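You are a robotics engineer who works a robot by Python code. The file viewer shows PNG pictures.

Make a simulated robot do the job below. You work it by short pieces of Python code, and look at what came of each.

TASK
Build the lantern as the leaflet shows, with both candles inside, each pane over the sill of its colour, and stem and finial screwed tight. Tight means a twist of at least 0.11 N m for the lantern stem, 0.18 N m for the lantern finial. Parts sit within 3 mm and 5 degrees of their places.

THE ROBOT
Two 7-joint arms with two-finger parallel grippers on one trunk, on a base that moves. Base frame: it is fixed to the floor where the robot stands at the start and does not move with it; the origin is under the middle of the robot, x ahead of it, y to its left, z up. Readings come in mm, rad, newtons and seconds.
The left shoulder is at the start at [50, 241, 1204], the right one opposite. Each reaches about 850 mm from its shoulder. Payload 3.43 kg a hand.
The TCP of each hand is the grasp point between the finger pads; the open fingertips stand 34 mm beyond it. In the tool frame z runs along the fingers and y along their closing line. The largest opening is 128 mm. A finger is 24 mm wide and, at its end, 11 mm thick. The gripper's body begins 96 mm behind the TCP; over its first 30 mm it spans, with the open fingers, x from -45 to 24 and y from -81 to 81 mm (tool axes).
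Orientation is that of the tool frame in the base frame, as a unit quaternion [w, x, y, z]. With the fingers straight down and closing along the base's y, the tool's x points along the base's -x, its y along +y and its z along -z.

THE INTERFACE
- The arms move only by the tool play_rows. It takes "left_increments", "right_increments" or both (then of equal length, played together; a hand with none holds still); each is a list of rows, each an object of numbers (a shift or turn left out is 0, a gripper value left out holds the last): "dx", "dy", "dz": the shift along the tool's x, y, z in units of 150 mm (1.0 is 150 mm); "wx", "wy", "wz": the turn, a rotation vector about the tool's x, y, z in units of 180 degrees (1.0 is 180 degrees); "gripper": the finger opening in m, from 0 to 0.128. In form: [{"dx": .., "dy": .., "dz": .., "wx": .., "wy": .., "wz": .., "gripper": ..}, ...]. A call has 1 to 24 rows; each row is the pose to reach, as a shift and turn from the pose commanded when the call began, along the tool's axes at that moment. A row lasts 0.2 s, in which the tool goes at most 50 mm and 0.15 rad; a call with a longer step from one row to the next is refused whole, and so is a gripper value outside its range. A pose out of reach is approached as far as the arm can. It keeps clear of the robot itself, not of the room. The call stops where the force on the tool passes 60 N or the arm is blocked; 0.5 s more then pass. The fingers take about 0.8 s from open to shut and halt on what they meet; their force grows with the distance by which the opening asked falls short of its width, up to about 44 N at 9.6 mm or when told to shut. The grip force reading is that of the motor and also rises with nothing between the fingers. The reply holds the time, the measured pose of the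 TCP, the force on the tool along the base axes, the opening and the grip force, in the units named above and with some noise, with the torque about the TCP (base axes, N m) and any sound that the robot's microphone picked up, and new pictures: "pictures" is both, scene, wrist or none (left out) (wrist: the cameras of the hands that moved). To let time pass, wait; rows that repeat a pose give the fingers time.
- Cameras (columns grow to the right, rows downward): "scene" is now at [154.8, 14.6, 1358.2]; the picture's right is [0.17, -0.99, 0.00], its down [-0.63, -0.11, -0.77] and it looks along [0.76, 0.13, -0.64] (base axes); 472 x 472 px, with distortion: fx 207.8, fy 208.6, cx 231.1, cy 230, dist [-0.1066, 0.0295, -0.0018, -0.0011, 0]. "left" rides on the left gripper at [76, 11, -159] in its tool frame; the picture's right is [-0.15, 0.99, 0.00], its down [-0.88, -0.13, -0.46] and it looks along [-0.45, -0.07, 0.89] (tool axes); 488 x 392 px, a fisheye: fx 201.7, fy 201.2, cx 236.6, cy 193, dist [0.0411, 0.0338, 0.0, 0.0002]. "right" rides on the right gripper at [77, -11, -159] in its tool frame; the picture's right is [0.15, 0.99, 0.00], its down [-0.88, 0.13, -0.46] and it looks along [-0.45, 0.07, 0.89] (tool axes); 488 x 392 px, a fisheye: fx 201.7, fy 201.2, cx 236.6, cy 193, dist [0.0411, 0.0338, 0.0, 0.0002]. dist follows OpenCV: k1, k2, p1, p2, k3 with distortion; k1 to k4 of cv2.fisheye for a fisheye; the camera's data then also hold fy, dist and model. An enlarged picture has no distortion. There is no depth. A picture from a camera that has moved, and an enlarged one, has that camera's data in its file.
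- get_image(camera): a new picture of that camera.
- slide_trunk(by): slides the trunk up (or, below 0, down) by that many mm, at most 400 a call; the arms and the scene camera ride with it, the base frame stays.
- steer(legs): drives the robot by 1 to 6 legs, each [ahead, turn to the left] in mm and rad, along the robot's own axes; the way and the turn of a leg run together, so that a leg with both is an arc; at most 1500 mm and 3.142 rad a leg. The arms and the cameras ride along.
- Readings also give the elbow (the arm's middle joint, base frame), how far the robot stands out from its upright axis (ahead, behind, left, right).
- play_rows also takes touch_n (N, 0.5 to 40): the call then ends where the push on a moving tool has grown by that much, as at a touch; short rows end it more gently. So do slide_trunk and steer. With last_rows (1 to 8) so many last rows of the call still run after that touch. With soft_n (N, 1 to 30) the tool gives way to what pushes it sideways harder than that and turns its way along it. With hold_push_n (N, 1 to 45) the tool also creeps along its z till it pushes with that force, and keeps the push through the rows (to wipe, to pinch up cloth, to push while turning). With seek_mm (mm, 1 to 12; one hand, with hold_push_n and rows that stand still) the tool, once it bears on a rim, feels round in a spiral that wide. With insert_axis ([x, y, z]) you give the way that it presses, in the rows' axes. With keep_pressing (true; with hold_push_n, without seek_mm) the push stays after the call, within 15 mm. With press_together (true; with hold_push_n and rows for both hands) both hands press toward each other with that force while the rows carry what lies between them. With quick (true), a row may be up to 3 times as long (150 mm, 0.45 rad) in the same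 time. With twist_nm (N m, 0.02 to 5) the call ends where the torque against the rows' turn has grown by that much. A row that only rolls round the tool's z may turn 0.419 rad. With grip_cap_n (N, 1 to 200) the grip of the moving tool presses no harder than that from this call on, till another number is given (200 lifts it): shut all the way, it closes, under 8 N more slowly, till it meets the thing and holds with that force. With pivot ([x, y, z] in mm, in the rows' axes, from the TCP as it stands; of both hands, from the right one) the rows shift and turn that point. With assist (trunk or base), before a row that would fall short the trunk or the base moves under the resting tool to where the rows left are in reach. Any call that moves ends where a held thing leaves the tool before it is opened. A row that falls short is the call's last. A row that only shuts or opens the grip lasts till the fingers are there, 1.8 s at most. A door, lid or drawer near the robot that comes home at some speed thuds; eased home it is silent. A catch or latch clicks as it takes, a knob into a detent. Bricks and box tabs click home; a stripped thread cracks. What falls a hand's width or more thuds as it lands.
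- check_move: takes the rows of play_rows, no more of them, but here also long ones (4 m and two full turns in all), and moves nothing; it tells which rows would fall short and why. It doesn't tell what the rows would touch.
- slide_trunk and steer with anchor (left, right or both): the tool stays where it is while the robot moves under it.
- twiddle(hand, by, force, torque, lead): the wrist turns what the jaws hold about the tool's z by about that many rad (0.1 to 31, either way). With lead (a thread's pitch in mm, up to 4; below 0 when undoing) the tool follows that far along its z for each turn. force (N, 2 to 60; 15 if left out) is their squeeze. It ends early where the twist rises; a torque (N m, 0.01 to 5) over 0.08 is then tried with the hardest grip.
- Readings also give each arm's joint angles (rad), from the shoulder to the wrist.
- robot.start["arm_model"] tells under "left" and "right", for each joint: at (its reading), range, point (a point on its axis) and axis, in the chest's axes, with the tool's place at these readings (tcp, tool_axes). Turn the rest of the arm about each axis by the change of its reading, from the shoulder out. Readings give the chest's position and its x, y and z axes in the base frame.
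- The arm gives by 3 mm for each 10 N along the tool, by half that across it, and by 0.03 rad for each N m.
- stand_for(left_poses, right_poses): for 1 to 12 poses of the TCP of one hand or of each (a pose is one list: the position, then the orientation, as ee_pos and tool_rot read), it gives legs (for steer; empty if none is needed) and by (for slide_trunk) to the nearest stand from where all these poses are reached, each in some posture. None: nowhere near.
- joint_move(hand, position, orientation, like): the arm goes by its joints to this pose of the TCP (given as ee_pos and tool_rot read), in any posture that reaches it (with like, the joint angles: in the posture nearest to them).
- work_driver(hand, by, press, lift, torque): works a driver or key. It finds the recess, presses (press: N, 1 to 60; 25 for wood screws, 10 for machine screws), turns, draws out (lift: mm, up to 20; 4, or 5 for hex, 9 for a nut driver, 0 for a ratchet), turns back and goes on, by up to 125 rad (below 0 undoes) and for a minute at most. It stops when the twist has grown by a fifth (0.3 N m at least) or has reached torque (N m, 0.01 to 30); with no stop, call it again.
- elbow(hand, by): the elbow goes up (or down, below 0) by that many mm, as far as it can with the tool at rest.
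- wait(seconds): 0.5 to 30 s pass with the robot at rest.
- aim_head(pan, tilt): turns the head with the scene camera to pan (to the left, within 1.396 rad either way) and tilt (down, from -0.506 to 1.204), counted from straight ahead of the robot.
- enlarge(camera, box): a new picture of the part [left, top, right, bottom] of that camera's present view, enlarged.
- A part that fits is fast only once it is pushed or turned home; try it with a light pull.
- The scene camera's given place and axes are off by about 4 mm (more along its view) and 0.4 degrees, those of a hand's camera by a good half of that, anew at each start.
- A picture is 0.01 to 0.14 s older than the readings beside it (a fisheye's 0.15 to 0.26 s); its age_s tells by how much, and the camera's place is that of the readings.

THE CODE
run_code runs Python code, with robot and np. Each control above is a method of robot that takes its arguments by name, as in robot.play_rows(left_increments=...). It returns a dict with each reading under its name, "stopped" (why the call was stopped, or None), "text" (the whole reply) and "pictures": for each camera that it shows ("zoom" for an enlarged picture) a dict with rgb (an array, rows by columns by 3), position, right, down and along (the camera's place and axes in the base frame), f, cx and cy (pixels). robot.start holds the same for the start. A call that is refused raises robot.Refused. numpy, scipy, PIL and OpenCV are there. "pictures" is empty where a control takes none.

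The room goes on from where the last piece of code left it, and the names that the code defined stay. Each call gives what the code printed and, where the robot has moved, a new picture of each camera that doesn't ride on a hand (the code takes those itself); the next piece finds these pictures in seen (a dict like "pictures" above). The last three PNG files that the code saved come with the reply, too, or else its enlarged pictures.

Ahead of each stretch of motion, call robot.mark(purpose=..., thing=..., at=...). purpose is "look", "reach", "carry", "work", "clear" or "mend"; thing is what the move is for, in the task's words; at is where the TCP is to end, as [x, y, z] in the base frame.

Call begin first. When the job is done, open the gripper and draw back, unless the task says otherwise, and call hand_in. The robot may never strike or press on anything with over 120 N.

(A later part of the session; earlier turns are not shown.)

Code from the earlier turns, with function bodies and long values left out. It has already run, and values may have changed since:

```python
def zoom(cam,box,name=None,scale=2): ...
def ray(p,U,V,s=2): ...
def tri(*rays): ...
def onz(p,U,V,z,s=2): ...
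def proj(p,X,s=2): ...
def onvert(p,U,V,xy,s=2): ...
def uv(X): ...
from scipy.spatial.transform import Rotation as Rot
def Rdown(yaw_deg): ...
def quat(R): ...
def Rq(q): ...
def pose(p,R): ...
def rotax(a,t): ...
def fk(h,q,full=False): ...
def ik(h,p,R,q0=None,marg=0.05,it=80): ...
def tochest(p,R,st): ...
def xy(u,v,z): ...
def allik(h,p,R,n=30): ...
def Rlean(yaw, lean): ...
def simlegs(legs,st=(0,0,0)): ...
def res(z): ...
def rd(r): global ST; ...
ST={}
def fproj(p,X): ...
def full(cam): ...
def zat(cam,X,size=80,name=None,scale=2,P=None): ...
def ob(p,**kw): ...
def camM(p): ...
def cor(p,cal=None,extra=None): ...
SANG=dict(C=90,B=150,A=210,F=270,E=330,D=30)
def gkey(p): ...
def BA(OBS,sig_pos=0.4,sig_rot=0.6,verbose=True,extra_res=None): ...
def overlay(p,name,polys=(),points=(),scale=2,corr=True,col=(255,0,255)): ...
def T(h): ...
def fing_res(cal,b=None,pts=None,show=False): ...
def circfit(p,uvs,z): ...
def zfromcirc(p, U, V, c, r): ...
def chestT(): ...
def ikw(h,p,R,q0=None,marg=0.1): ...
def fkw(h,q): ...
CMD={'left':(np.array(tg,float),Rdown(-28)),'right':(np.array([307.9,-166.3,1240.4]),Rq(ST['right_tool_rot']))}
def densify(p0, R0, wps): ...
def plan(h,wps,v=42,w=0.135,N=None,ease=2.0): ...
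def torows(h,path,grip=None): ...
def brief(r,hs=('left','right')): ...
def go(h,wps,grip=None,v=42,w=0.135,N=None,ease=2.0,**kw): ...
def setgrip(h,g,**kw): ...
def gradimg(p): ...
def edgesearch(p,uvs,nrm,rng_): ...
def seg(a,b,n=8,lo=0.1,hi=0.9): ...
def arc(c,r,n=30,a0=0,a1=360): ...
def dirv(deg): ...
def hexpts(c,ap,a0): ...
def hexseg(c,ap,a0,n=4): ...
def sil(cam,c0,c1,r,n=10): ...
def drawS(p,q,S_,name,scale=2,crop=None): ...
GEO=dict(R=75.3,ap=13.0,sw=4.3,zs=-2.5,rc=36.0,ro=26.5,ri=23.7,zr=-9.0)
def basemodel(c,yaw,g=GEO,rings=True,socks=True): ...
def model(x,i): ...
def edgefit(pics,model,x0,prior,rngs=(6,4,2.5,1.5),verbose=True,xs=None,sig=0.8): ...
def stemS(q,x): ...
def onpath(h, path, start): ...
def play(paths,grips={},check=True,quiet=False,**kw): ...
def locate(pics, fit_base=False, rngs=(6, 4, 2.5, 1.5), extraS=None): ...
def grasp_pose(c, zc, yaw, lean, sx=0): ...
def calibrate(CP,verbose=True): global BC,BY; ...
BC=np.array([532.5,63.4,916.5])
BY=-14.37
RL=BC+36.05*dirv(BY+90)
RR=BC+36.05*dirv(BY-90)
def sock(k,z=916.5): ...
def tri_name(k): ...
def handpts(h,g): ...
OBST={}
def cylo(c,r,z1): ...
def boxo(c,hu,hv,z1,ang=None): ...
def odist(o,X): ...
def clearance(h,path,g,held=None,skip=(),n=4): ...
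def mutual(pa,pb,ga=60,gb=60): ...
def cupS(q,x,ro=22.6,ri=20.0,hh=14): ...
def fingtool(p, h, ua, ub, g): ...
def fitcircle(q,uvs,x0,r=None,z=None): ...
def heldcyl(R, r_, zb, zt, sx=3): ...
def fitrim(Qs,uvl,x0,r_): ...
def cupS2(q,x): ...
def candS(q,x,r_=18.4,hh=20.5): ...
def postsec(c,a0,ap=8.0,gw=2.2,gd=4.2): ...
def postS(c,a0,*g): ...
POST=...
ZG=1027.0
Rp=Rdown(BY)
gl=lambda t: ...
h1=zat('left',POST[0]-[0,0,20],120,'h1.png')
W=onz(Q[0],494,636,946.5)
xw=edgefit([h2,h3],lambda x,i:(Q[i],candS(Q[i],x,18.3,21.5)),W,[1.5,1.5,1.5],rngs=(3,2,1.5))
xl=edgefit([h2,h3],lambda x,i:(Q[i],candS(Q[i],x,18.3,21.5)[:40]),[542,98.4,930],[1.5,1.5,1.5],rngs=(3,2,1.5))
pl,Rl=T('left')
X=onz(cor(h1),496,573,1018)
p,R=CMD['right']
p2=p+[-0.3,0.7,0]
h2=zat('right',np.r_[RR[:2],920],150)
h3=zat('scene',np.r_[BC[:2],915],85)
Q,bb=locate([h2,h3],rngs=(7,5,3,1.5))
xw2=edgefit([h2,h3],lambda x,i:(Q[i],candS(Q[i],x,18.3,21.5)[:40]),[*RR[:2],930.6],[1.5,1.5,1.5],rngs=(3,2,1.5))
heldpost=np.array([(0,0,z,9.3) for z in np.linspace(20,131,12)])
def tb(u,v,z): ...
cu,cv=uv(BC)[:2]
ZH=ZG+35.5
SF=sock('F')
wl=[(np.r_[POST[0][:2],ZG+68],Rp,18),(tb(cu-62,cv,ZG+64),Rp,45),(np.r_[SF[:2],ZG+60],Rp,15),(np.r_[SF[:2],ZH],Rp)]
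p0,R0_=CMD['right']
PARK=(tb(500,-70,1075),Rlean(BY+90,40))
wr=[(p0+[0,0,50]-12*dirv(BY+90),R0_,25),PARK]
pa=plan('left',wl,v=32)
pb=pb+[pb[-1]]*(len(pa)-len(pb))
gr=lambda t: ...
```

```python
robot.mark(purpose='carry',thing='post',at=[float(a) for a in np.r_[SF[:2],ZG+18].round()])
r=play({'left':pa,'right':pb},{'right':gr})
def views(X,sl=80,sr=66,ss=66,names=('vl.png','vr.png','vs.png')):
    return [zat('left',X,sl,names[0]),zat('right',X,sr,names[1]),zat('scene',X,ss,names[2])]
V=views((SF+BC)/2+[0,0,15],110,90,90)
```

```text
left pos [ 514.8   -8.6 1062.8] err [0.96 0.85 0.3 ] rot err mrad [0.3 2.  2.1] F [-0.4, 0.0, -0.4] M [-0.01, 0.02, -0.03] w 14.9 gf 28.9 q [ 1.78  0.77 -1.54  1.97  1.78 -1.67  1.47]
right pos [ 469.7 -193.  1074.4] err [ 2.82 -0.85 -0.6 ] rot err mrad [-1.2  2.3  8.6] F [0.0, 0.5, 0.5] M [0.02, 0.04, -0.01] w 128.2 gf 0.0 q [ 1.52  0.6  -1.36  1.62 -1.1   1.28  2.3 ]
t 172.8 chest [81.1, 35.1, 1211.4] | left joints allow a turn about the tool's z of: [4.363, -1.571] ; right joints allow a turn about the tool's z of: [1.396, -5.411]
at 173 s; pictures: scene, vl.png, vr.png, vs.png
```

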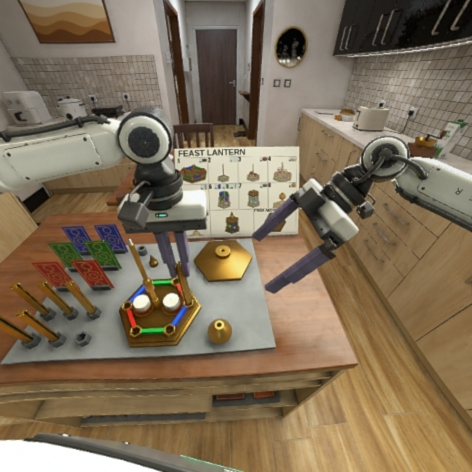

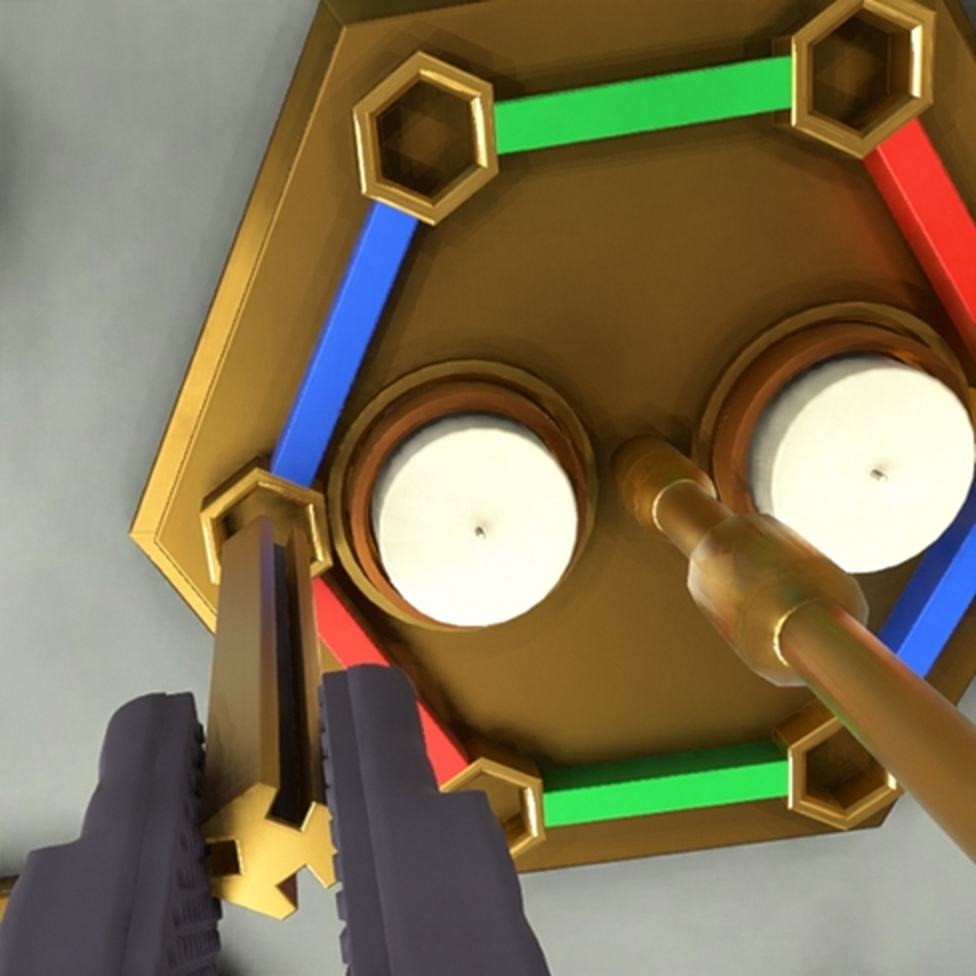

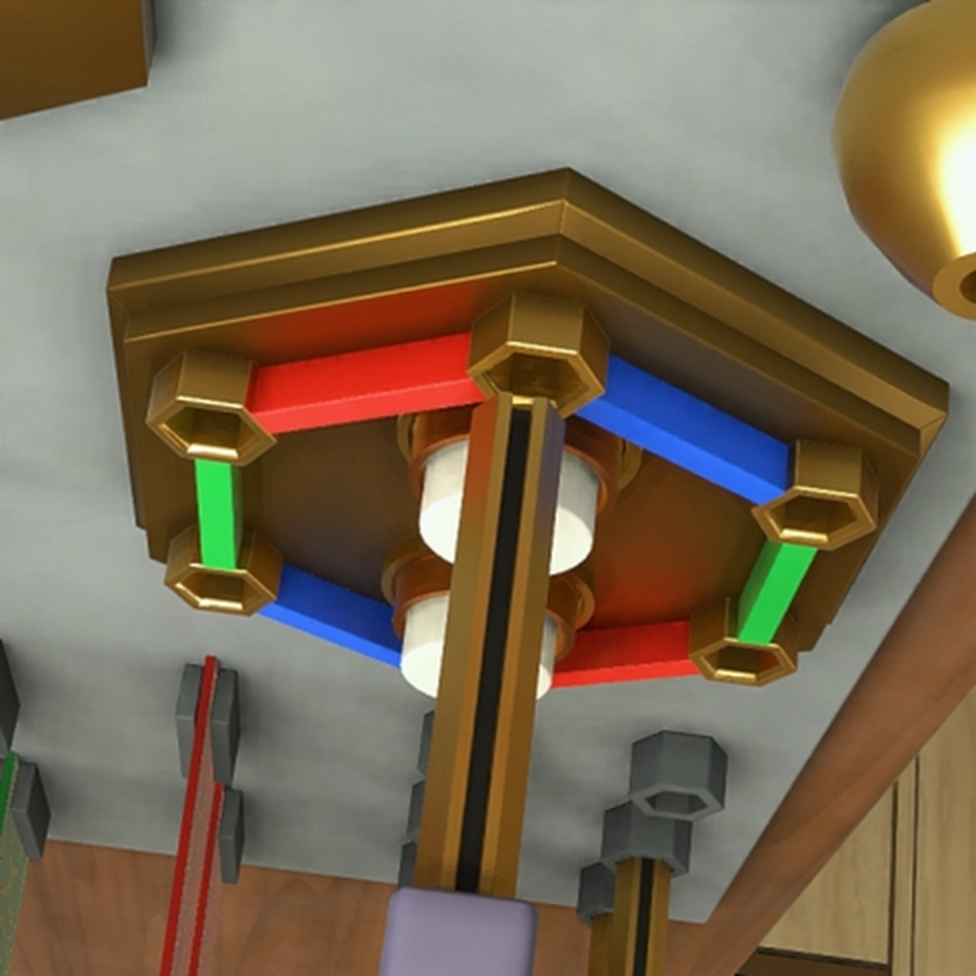

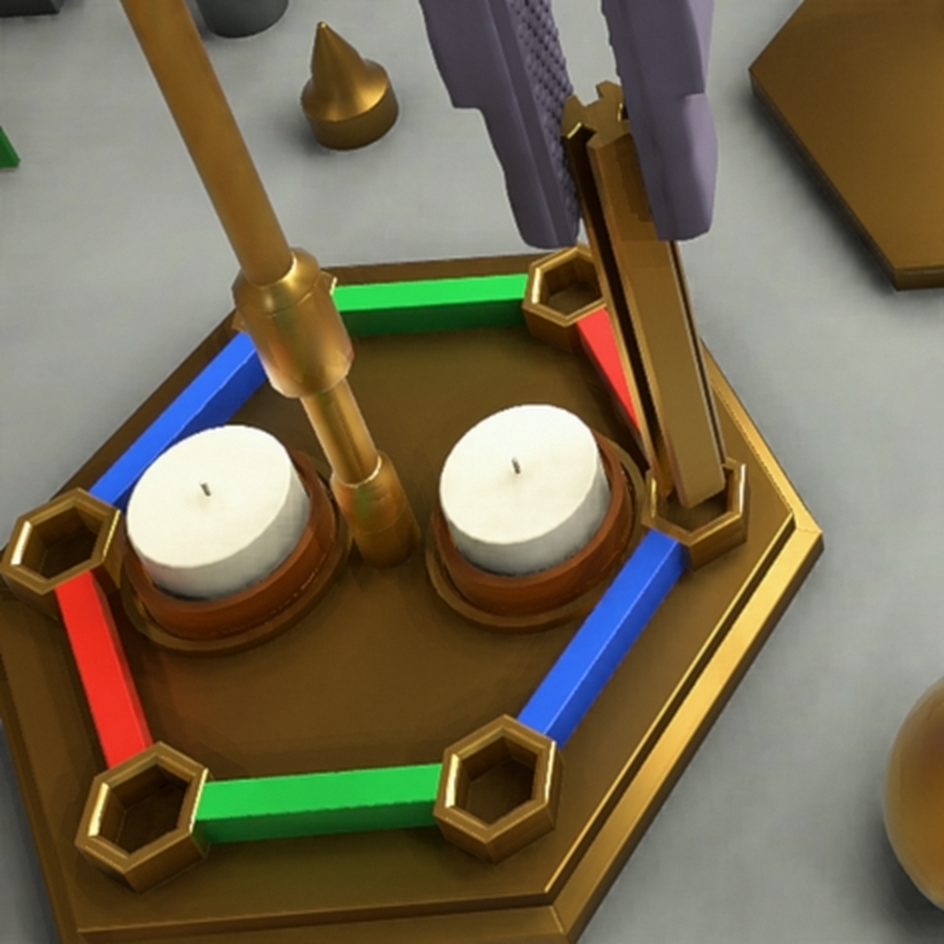

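```python
OCC={'stem':(BC,6,904,1129),'grip':(BC,9.5,978,1010),'cupL':(RL,23,904,919),'cupR':(RR,23,904,919),'cL':(RL,18.7,904,931),'cR':(RR,18.7,904,931)}
def visible(cam,X,skip=(),extra=()):
    o=np.array(cam,float);D=X-o;ok=np.ones(len(X),bool)
    for k,(c,r_,z0,z1) in list(OCC.items())+[('x',e) for e in extra]:
        if k in skip: continue
        oc=o[:2]-np.array(c)[:2];a=(D[:,:2]**2).sum(1);bb=2*D[:,:2]@oc;cc=oc@oc-r_*r_;disc=bb*bb-4*a*cc;sq=np.sqrt(np.maximum(disc,0))
        t0=(-bb-sq)/(2*a);t1=(-bb+sq)/(2*a);ta=(z1-o[2])/D[:,2];tb_=(z0-o[2])/D[:,2];lo=np.maximum(t0,np.minimum(ta,tb_));hi=np.minimum(np.minimum(t1,np.maximum(ta,tb_)),0.997)
        ok&=~((disc>0)&(lo<hi)&(hi>0))
    return ok
def handocc(cam,X):
    ok=np.ones(len(X),bool);o=np.array(cam,float)
    for h in('left','right'):
        pp,R=T(h);g=ST[h+'_grip_width'];oo=R.T@(o-pp);D=(X-o)@R
        for lo,hi in [((-13,g/2+0.8,-96),(13,g/2+13,35)),((-13,-g/2-13,-96),(13,-g/2-0.8,35)),((-13,g/2+0.8,-96),(13,g/2+19,12)),((-13,-g/2-19,-96),(13,-g/2-0.8,12)),((-26,-86,-135),(25,86,-95)),((-45,-60,-130),(0,60,-95)),((-38,-38,-280),(38,38,-135))]:
            with np.errstate(divide='ignore',invalid='ignore'):
                t0=(np.array(lo)-oo)/D;t1=(np.array(hi)-oo)/D
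            tn=np.minimum(t0,t1).max(1);tf=np.minimum(np.maximum(t0,t1).min(1),0.999);ok&=~((tn<tf)&(tf>0))
    return ok
def vis(cam,S_,skip=(),extra=()): return visible(cam,S_[:,:3],skip,extra)&handocc(cam,S_[:,:3])
def basemodel2(c,yaw):
    S_=basemodel(c,yaw,rings=False);return np.vstack([S_]+[arc(np.array(c)+s*GEO['rc']*dirv(yaw+90)+[0,0,-9.5],26.2,24) for s in(1,-1)])
def locate(pics,fit_base=False,rngs=(7,5,3,1.5),extra=(),verbose=True):
    k=4;masks=[vis(p['position'],basemodel2(BC,BY),extra=extra) for p in pics]
    def m(x,i): return cor(pics[i],extra=x[k+6*i:k+6+6*i]),basemodel2(x[:3],x[3])[masks[i]]
    pr=[1.5,1.5,.01,1.] if fit_base else [.01]*4
    x=edgefit(pics,m,np.r_[BC,BY,np.zeros(6*len(pics))],np.r_[pr,[.8,.8,.8,1.2,1.2,1.2]*len(pics)],rngs=rngs,verbose=verbose)
    if verbose: print('base',x[:4],'extras',x[k:].reshape(-1,6).round(1).tolist())
    return [m(x,i)[0] for i in range(len(pics))],x[:4]
PLEN=131.0
def postmodel(cam,x,x0,zlo=2):
    # x: foot centre, tilt (mrad, top toward x and y), turn; visibility is judged at x0
    Hh=hexpts([0,0,0],8.0,0);out=[];c0=np.array(x0[:3]);v=np.array(cam)-c0
    face=[(dirv(x0[5]+60*(i+1))@v)>8.5 for i in range(6)]
    for i in range(6):
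        if face[i-1]!=face[i]: out.append(seg(Hh[i]+[0,0,zlo],Hh[i]+[0,0,PLEN-3],24,0,1))
        if face[i] and zlo<3: out.append(np.vstack([seg(Hh[i],Hh[i+1],2,0.08,0.2),seg(Hh[i],Hh[i+1],2,0.8,0.92)]) if (i+1)%2==0 else seg(Hh[i],Hh[i+1],6,0.15,0.85))
    out.append(postS([0,0,PLEN],0,8.0,1.95,3.95));S_=np.vstack(out)
    Rt=Rot.from_rotvec([-x[4]/1000,x[3]/1000,0]).as_matrix()@Rot.from_euler('z',x[5],degrees=True).as_matrix()
    return np.c_[S_[:,:3]@Rt.T+np.array(x[:3]),S_[:,3:]@Rt.T]
def fitpost(V,Q,x0,skip=(),zlo=2,draw=True,prior=(2,2,1.5,12,12,2),rngs=(7,5,3,2,1.5)):
    x0=np.array(x0,float);masks=[vis(q['position'],postmodel(q['position'],x0,x0,zlo),skip) for q in Q]
    x=edgefit(V,lambda x,i:(Q[i],postmodel(Q[i]['position'],x,x0,zlo)[masks[i]]),x0,prior,rngs=rngs)
    if draw:
        for i,p in enumerate(V): drawS(p,Q[i],postmodel(Q[i]['position'],x,x0,zlo)[masks[i]],f'o{i}.png')
    return x
def measure_post(k,V,zb=922.5,draw=True):
    S0=sock(k);Q,bb=locate(V,extra=[(S0,10,zb,zb+PLEN)])
    x=fitpost(V,Q,[S0[0],S0[1],zb,0,0,BY+SANG[k]],draw=draw)
    print(k,'foot offset',x[:2]-S0[:2],'z %.1f'%x[2],'tilt',x[3:5],'turn err %.2f'%(x[5]-BY-SANG[k]));return x
x=measure_post('F',V)
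```

```text
edges [189, 246, 235] median res px 0.24
base [532.5   63.4  916.5  -14.37] extras [[-0.9, 1.8, -1.2, -1.1, 0.4, -0.9], [0.6, 0.2, -0.5, -0.5, 0.1, -0.4], [-0.1, 0.1, 0.1, -0.2, 0.1, 0.2]]
edges [81, 49, 72] median res px 0.30
F foot offset [ 2.44 -0.63] z 922.5 tilt [-1.9  -2.63] turn err -5.03
at 173 s; pictures: o0.png, o1.png, o2.png
```

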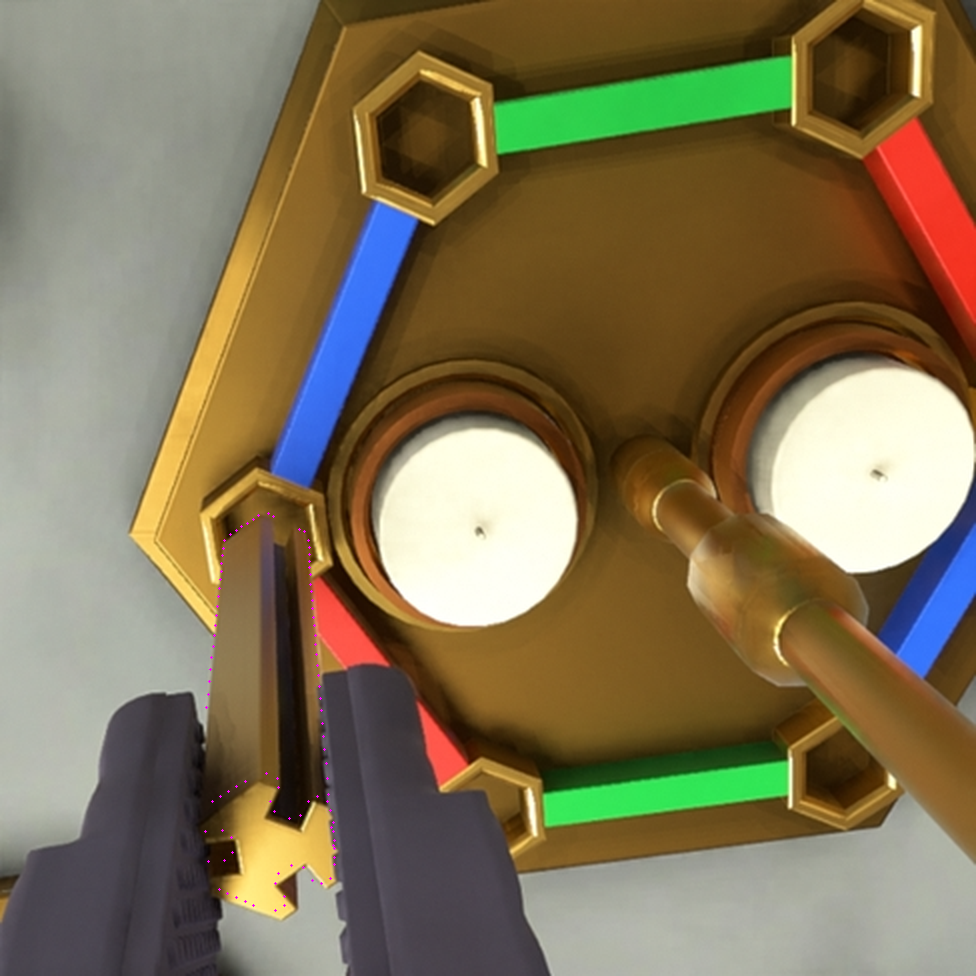

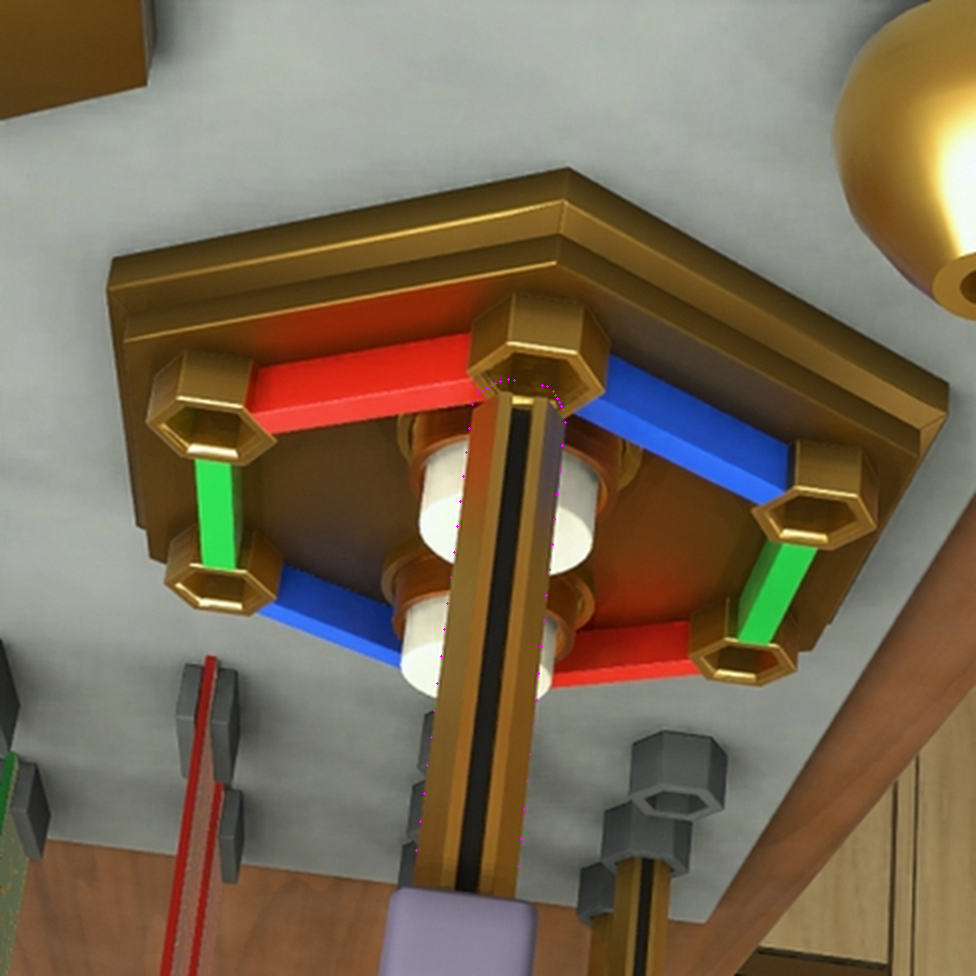

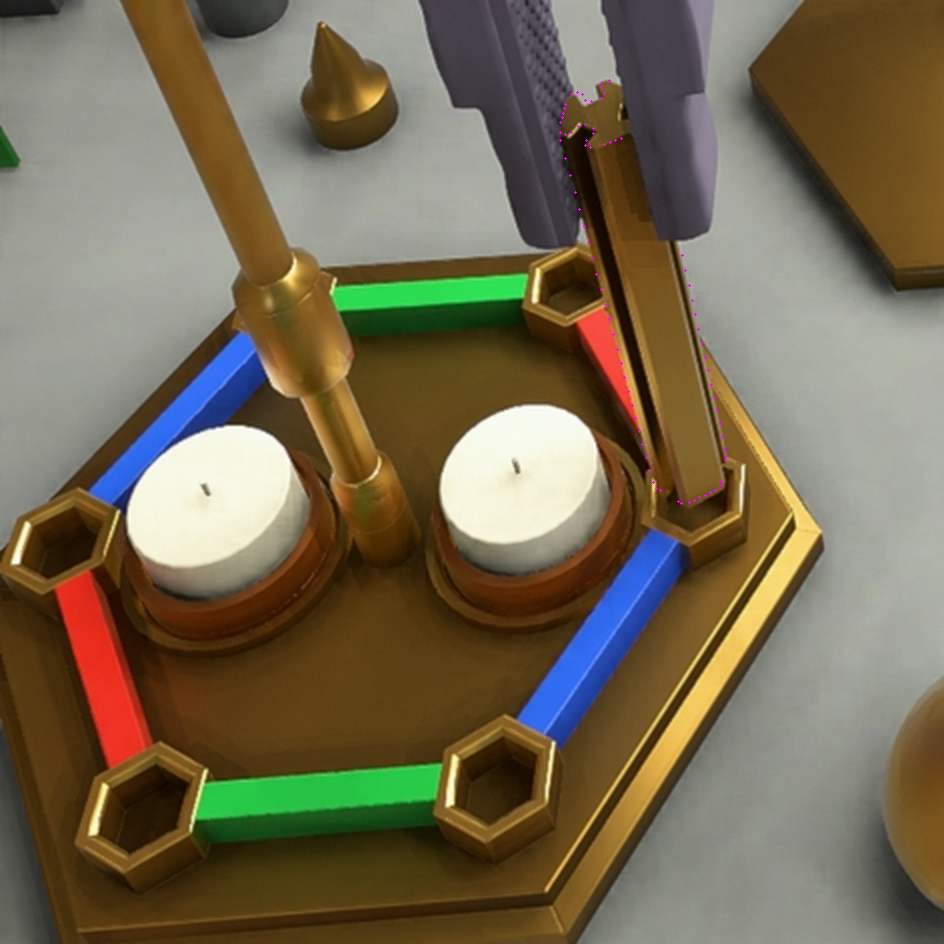

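```python
Q,bb=locate(V,extra=[(SF,10,922,1054)])
for nm,o_ in [('b180',[(0,(265,516)),(2,(688,506)),(1,(563,417))]),('b240',[(0,(224,541)),(2,(724,489)),(1,(547,400))]),('t180',[(0,(261,784)),(2,(592,147))])]:
    X,e=tri(*[ray(Q[i],*u_) for i,u_ in o_]);print(nm,X,uv(X-SF),e)
w1=zat('right',SF+[0,0,8],30,'w1.png');w2=zat('scene',SF+[0,0,8],30,'w2.png');w3=zat('left',SF+[0,0,8],30,'w3.png')
```

```text
edges [189, 246, 235] median res px 0.24
base [532.5   63.4  916.5  -14.37] extras [[-0.9, 1.8, -1.2, -1.1, 0.4, -0.9], [0.6, 0.2, -0.5, -0.5, 0.1, -0.4], [-0.1, 0.1, 0.1, -0.2, 0.1, 0.2]]
b180 [507.73  -7.45 923.09] [-6.41  0.41  6.59] [0.48, 0.95, 0.54]
b240 [508.99 -16.34 924.56] [-2.98 -7.88  8.06] [0.31, 1.43, 1.18]
t180 [ 508.7    -7.63 1053.06] [ -5.43   0.49 136.56] [0.55, 0.55]
at 173 s; pictures: w1.png, w2.png, w3.png
```

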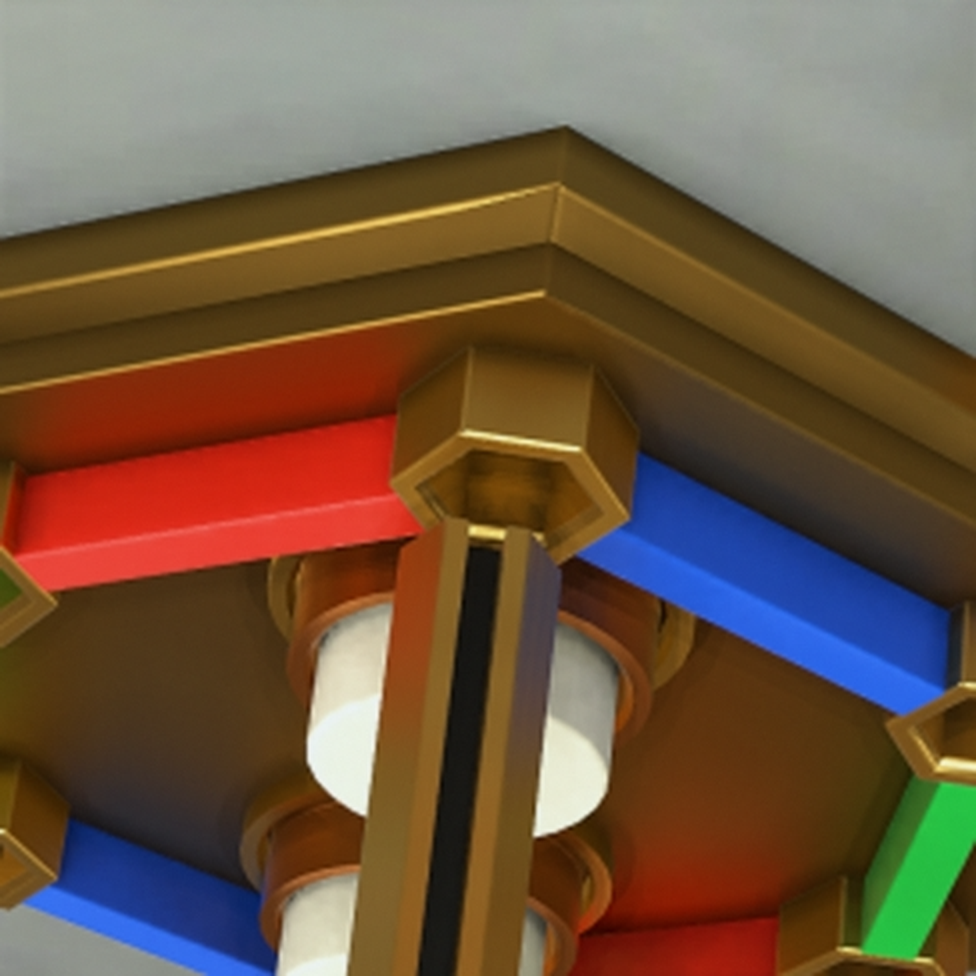

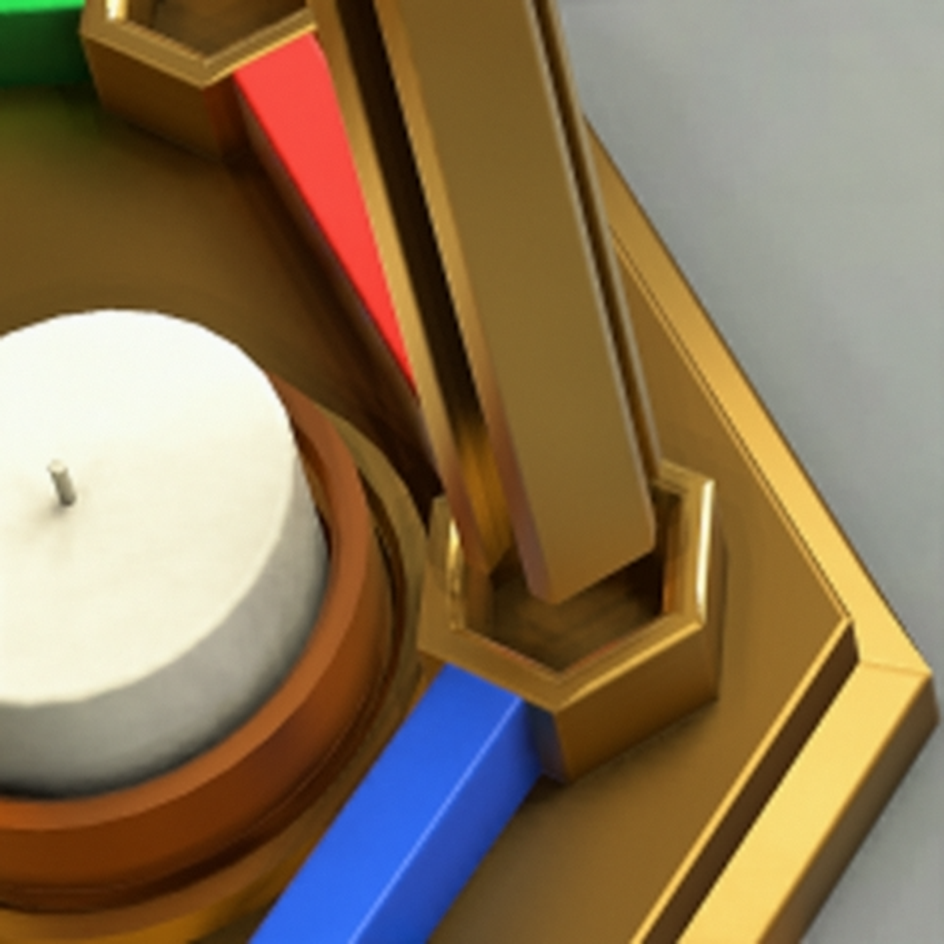

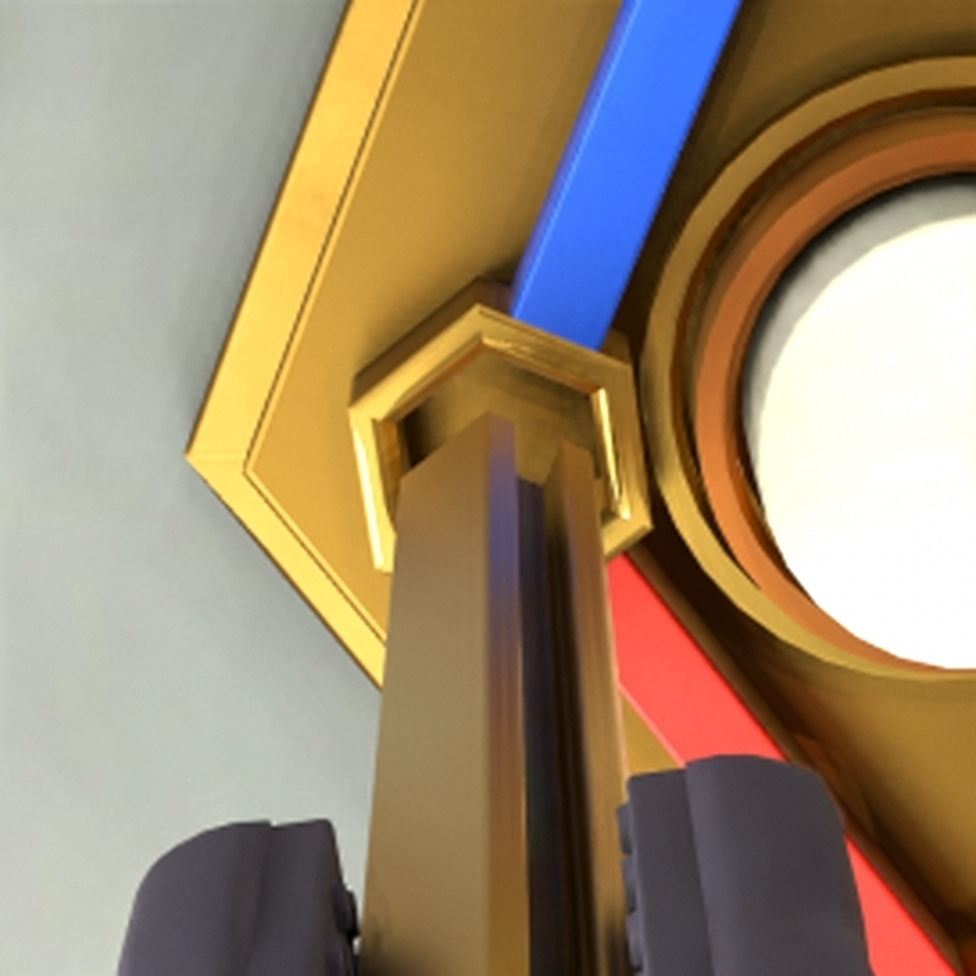

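```python
def escore(p,q,S_):
    if len(S_)==0: return 0
    G=gradimg(p);u0=proj(q,S_[:,:3],1);u1=proj(q,S_[:,:3]+0.1*S_[:,3:],1);t=u1-u0;t/=np.linalg.norm(t,axis=1)[:,None]+1e-12
    H,W=p['rgb'].shape[:2];iu=np.clip(np.round(u0[:,0]).astype(int),0,W-1);iv=np.clip(np.round(u0[:,1]).astype(int),0,H-1)
    g=-G[0,iv,iu]*t[:,1:2]+G[1,iv,iu]*t[:,0:1];m=np.sqrt((g*g).sum(1));ins=(u0>=0).all(1)&(u0[:,0]<W)&(u0[:,1]<H)
    return (np.minimum(m,12)*ins).sum()
def coarse(V,model,x0,prior,iters=2500,seed=0):
    # annealed random search on the edge score
    rg=np.random.default_rng(seed);x0=np.array(x0,float);prior=np.array(prior,float)
    def sc(x): return sum(escore(p,*model(x,i)) for i,p in enumerate(V))-8*(((x-x0)/prior)**2).sum()
    pop=x0+rg.normal(size=(160,len(x0)))*prior;s=np.array([sc(x) for x in pop])
    for it in range(iters//100):
        el=pop[np.argsort(-s)[:24]];se=np.sort(-s)[:24]*-1
        a,b_,c=rg.integers(0,24,(3,100));new=el[a]+0.6*(el[b_]-el[c])+rg.normal(size=(100,len(x0)))*prior*0.25*0.88**it
        pop=np.vstack([el,new]);s=np.r_[se,[sc(x) for x in new]]
    return pop[s.argmax()]
PLEN=130.0;PAP=7.9
def postmodel(cam,x,x0,zlo=5,L=None,ap=None):
    L=L or PLEN;ap=ap or PAP;key=(tuple(np.round(cam,1)),tuple(np.round(x0,2)),zlo,L,ap)
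    if key not in postmodel.c:
        Hh=hexpts([0,0,0],ap-0.1,0);Hb=hexpts([0,0,0],ap-0.6,0);out=[];v=np.array(cam)-np.array(x0[:3])
        face=[(dirv(x0[5]+60*(i+1))@v)>8.5 for i in range(6)]
        for i in range(6):
            if face[i-1]!=face[i]: out.append(seg(Hh[i]+[0,0,zlo],Hh[i]+[0,0,L-3],24,0,1))
            if face[i] and zlo<6: out.append(np.vstack([seg(Hb[i],Hb[i+1],2,0.05,0.18),seg(Hb[i],Hb[i+1],2,0.82,0.95)]) if (i+1)%2==0 else seg(Hb[i],Hb[i+1],7,0.12,0.88))
        out.append(postS([0,0,L],0,ap,1.95,3.9));postmodel.c[key]=np.vstack(out)
    S_=postmodel.c[key]
    Rt=rotax(np.array([-x[4],x[3],1e-9]),np.hypot(x[3],x[4])/1000)@rotax(np.array([0,0,1.]),np.radians(x[5]))
    return np.c_[S_[:,:3]@Rt.T+np.array(x[:3]),S_[:,3:]@Rt.T]
postmodel.c={}
def fitpost(V,Q,x0,skip=(),zlo=5,draw=True,prior=(2,2,1.2,8,8,1.0)):
    x0=np.array(x0,float);masks=[vis(q['position'],postmodel(q['position'],x0,x0,zlo),skip) for q in Q]
    m=lambda x,i:(Q[i],postmodel(Q[i]['position'],x,x0,zlo)[masks[i]])
    xs=coarse(V,m,x0,prior);x=edgefit(V,m,x0,prior,rngs=(2,1.5,1.5),xs=xs)
    if draw:
        for i,p in enumerate(V): drawS(p,*m(x,i),f'o{i}.png')
    return x
import time;t0=time.time()
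x=measure_post('F',V,zb=923.3);print(time.time()-t0)
```

```text
edges [189, 246, 235] median res px 0.24
base [532.5   63.4  916.5  -14.37] extras [[-0.9, 1.8, -1.2, -1.1, 0.4, -0.9], [0.6, 0.2, -0.5, -0.5, 0.1, -0.4], [-0.1, 0.1, 0.1, -0.2, 0.1, 0.2]]
edges [100, 52, 82] median res px 0.46
F foot offset [ 1.89 -0.24] z 923.7 tilt [ 8.96 -3.39] turn err 1.52
10.949010610580444
at 173 s; pictures: o0.png, o1.png, o2.png
```

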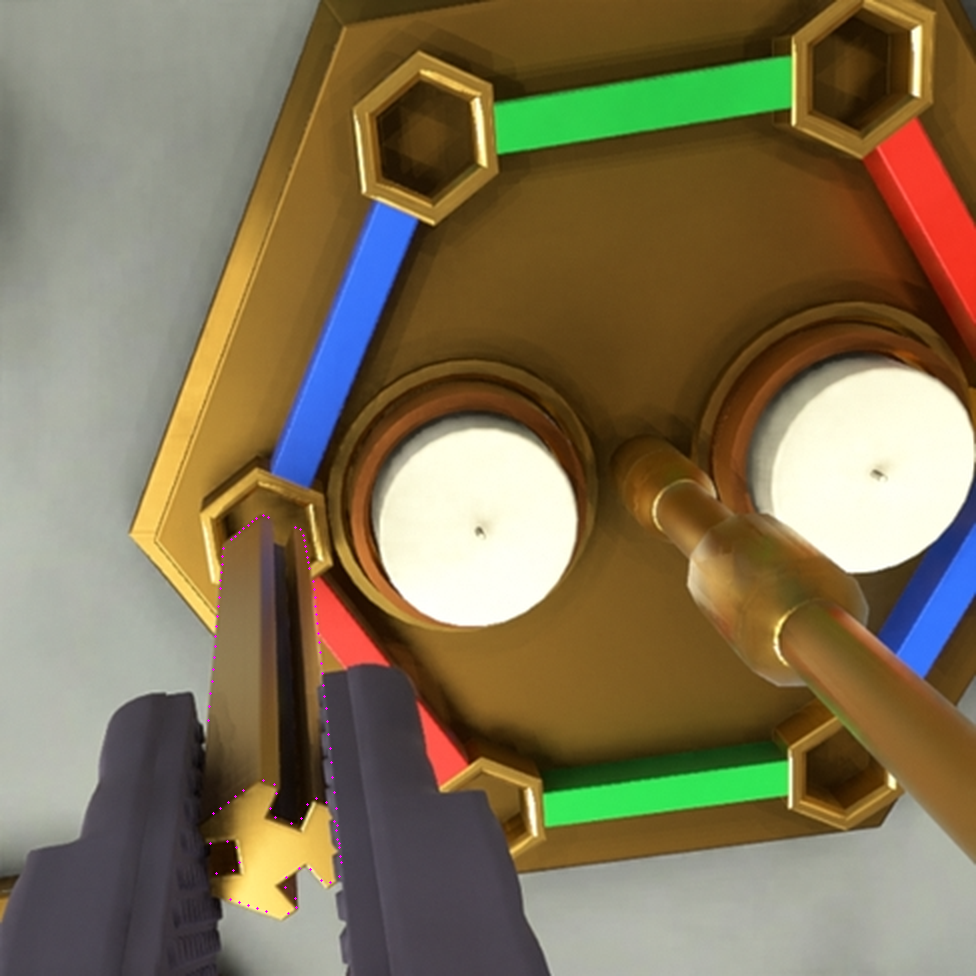

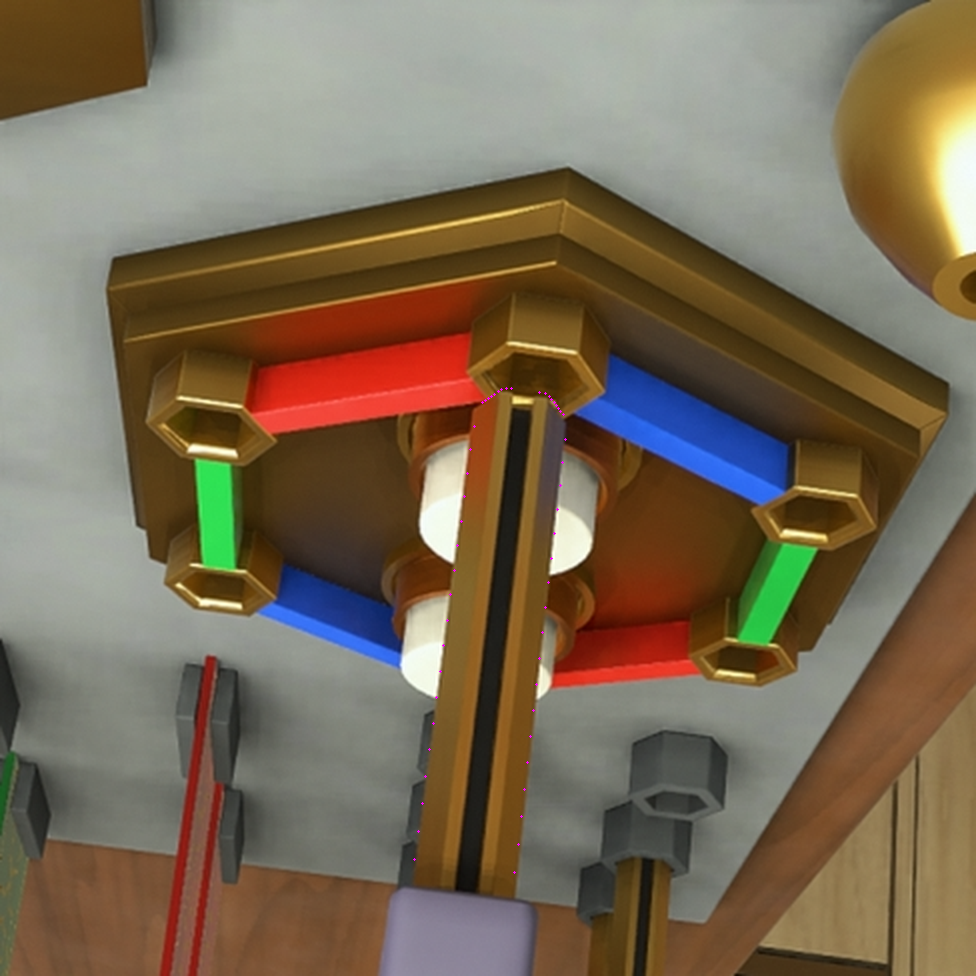

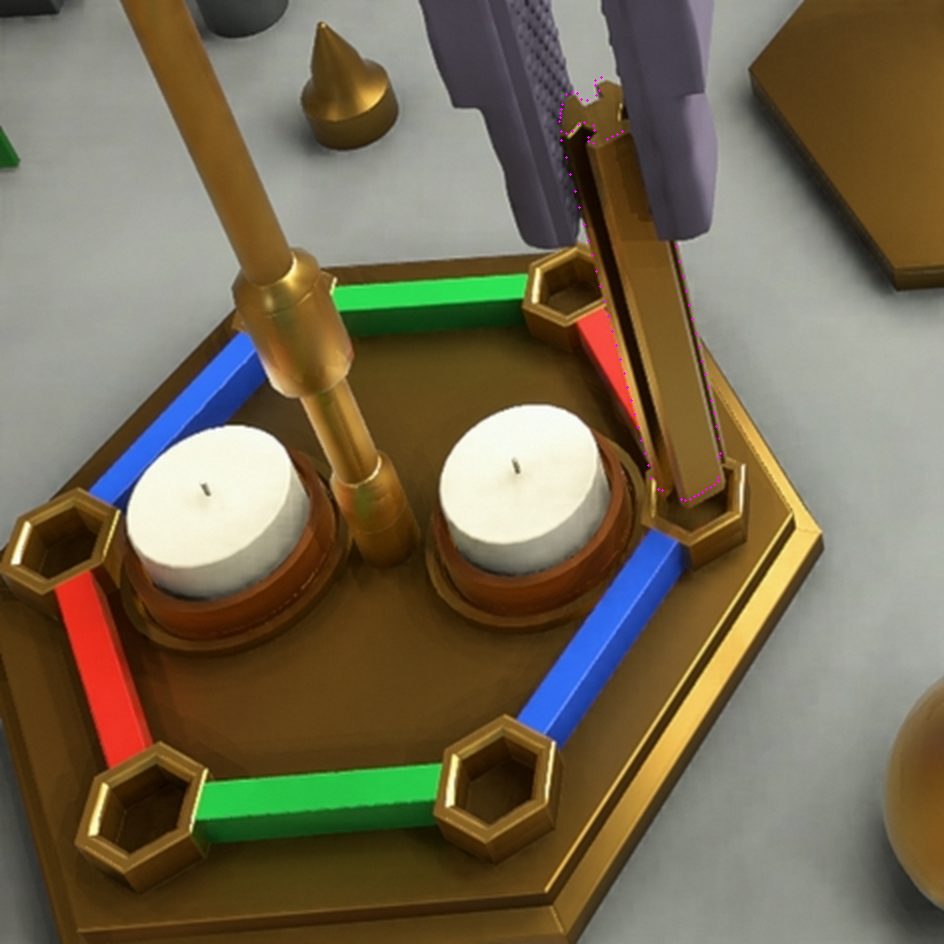

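```python
def insert_post(k,x,depth=23,touch=6):
    S0=sock(k);p,R=CMD['left'];d=np.r_[S0[:2]-x[:2],0];p2=p+d
    r=go('left',[(p2+[0,0,-3],R,1.5),(p2+[0,0,-depth],R)],v=4,ease=0.7,touch_n=touch)
    print('sank %.1f'%(p[2]-CMD['left'][0][2]),'-> foot z about %.1f'%(x[2]-(p[2]-CMD['left'][0][2])));return r
r=insert_post('F',x)
V=views((SF+BC)/2+[0,0,25],110,90,90)
```

```text
left pos [ 513.    -7.8 1045.6] err [1.05 1.41 0.  ] rot err mrad [0.3 2.  2.1] F [0.4, 0.0, 0.2] M [0.02, -0.02, -0.01] w 14.9 gf 29.3 q [ 1.78  0.78 -1.58  1.99  1.77 -1.63  1.48]
t 174.7 chest [80.3, 35.5, 1210.3] | left joints allow a turn about the tool's z of: [4.363, -1.571] ; stopped in row 7 (left hand): the force on the tool changed by as much as was asked; the commanded pose now lies on the row's line, as far along as the tool got
sank 16.9 -> foot z about 906.8
at 175 s; pictures: scene, vl.png, vr.png, vs.png
```

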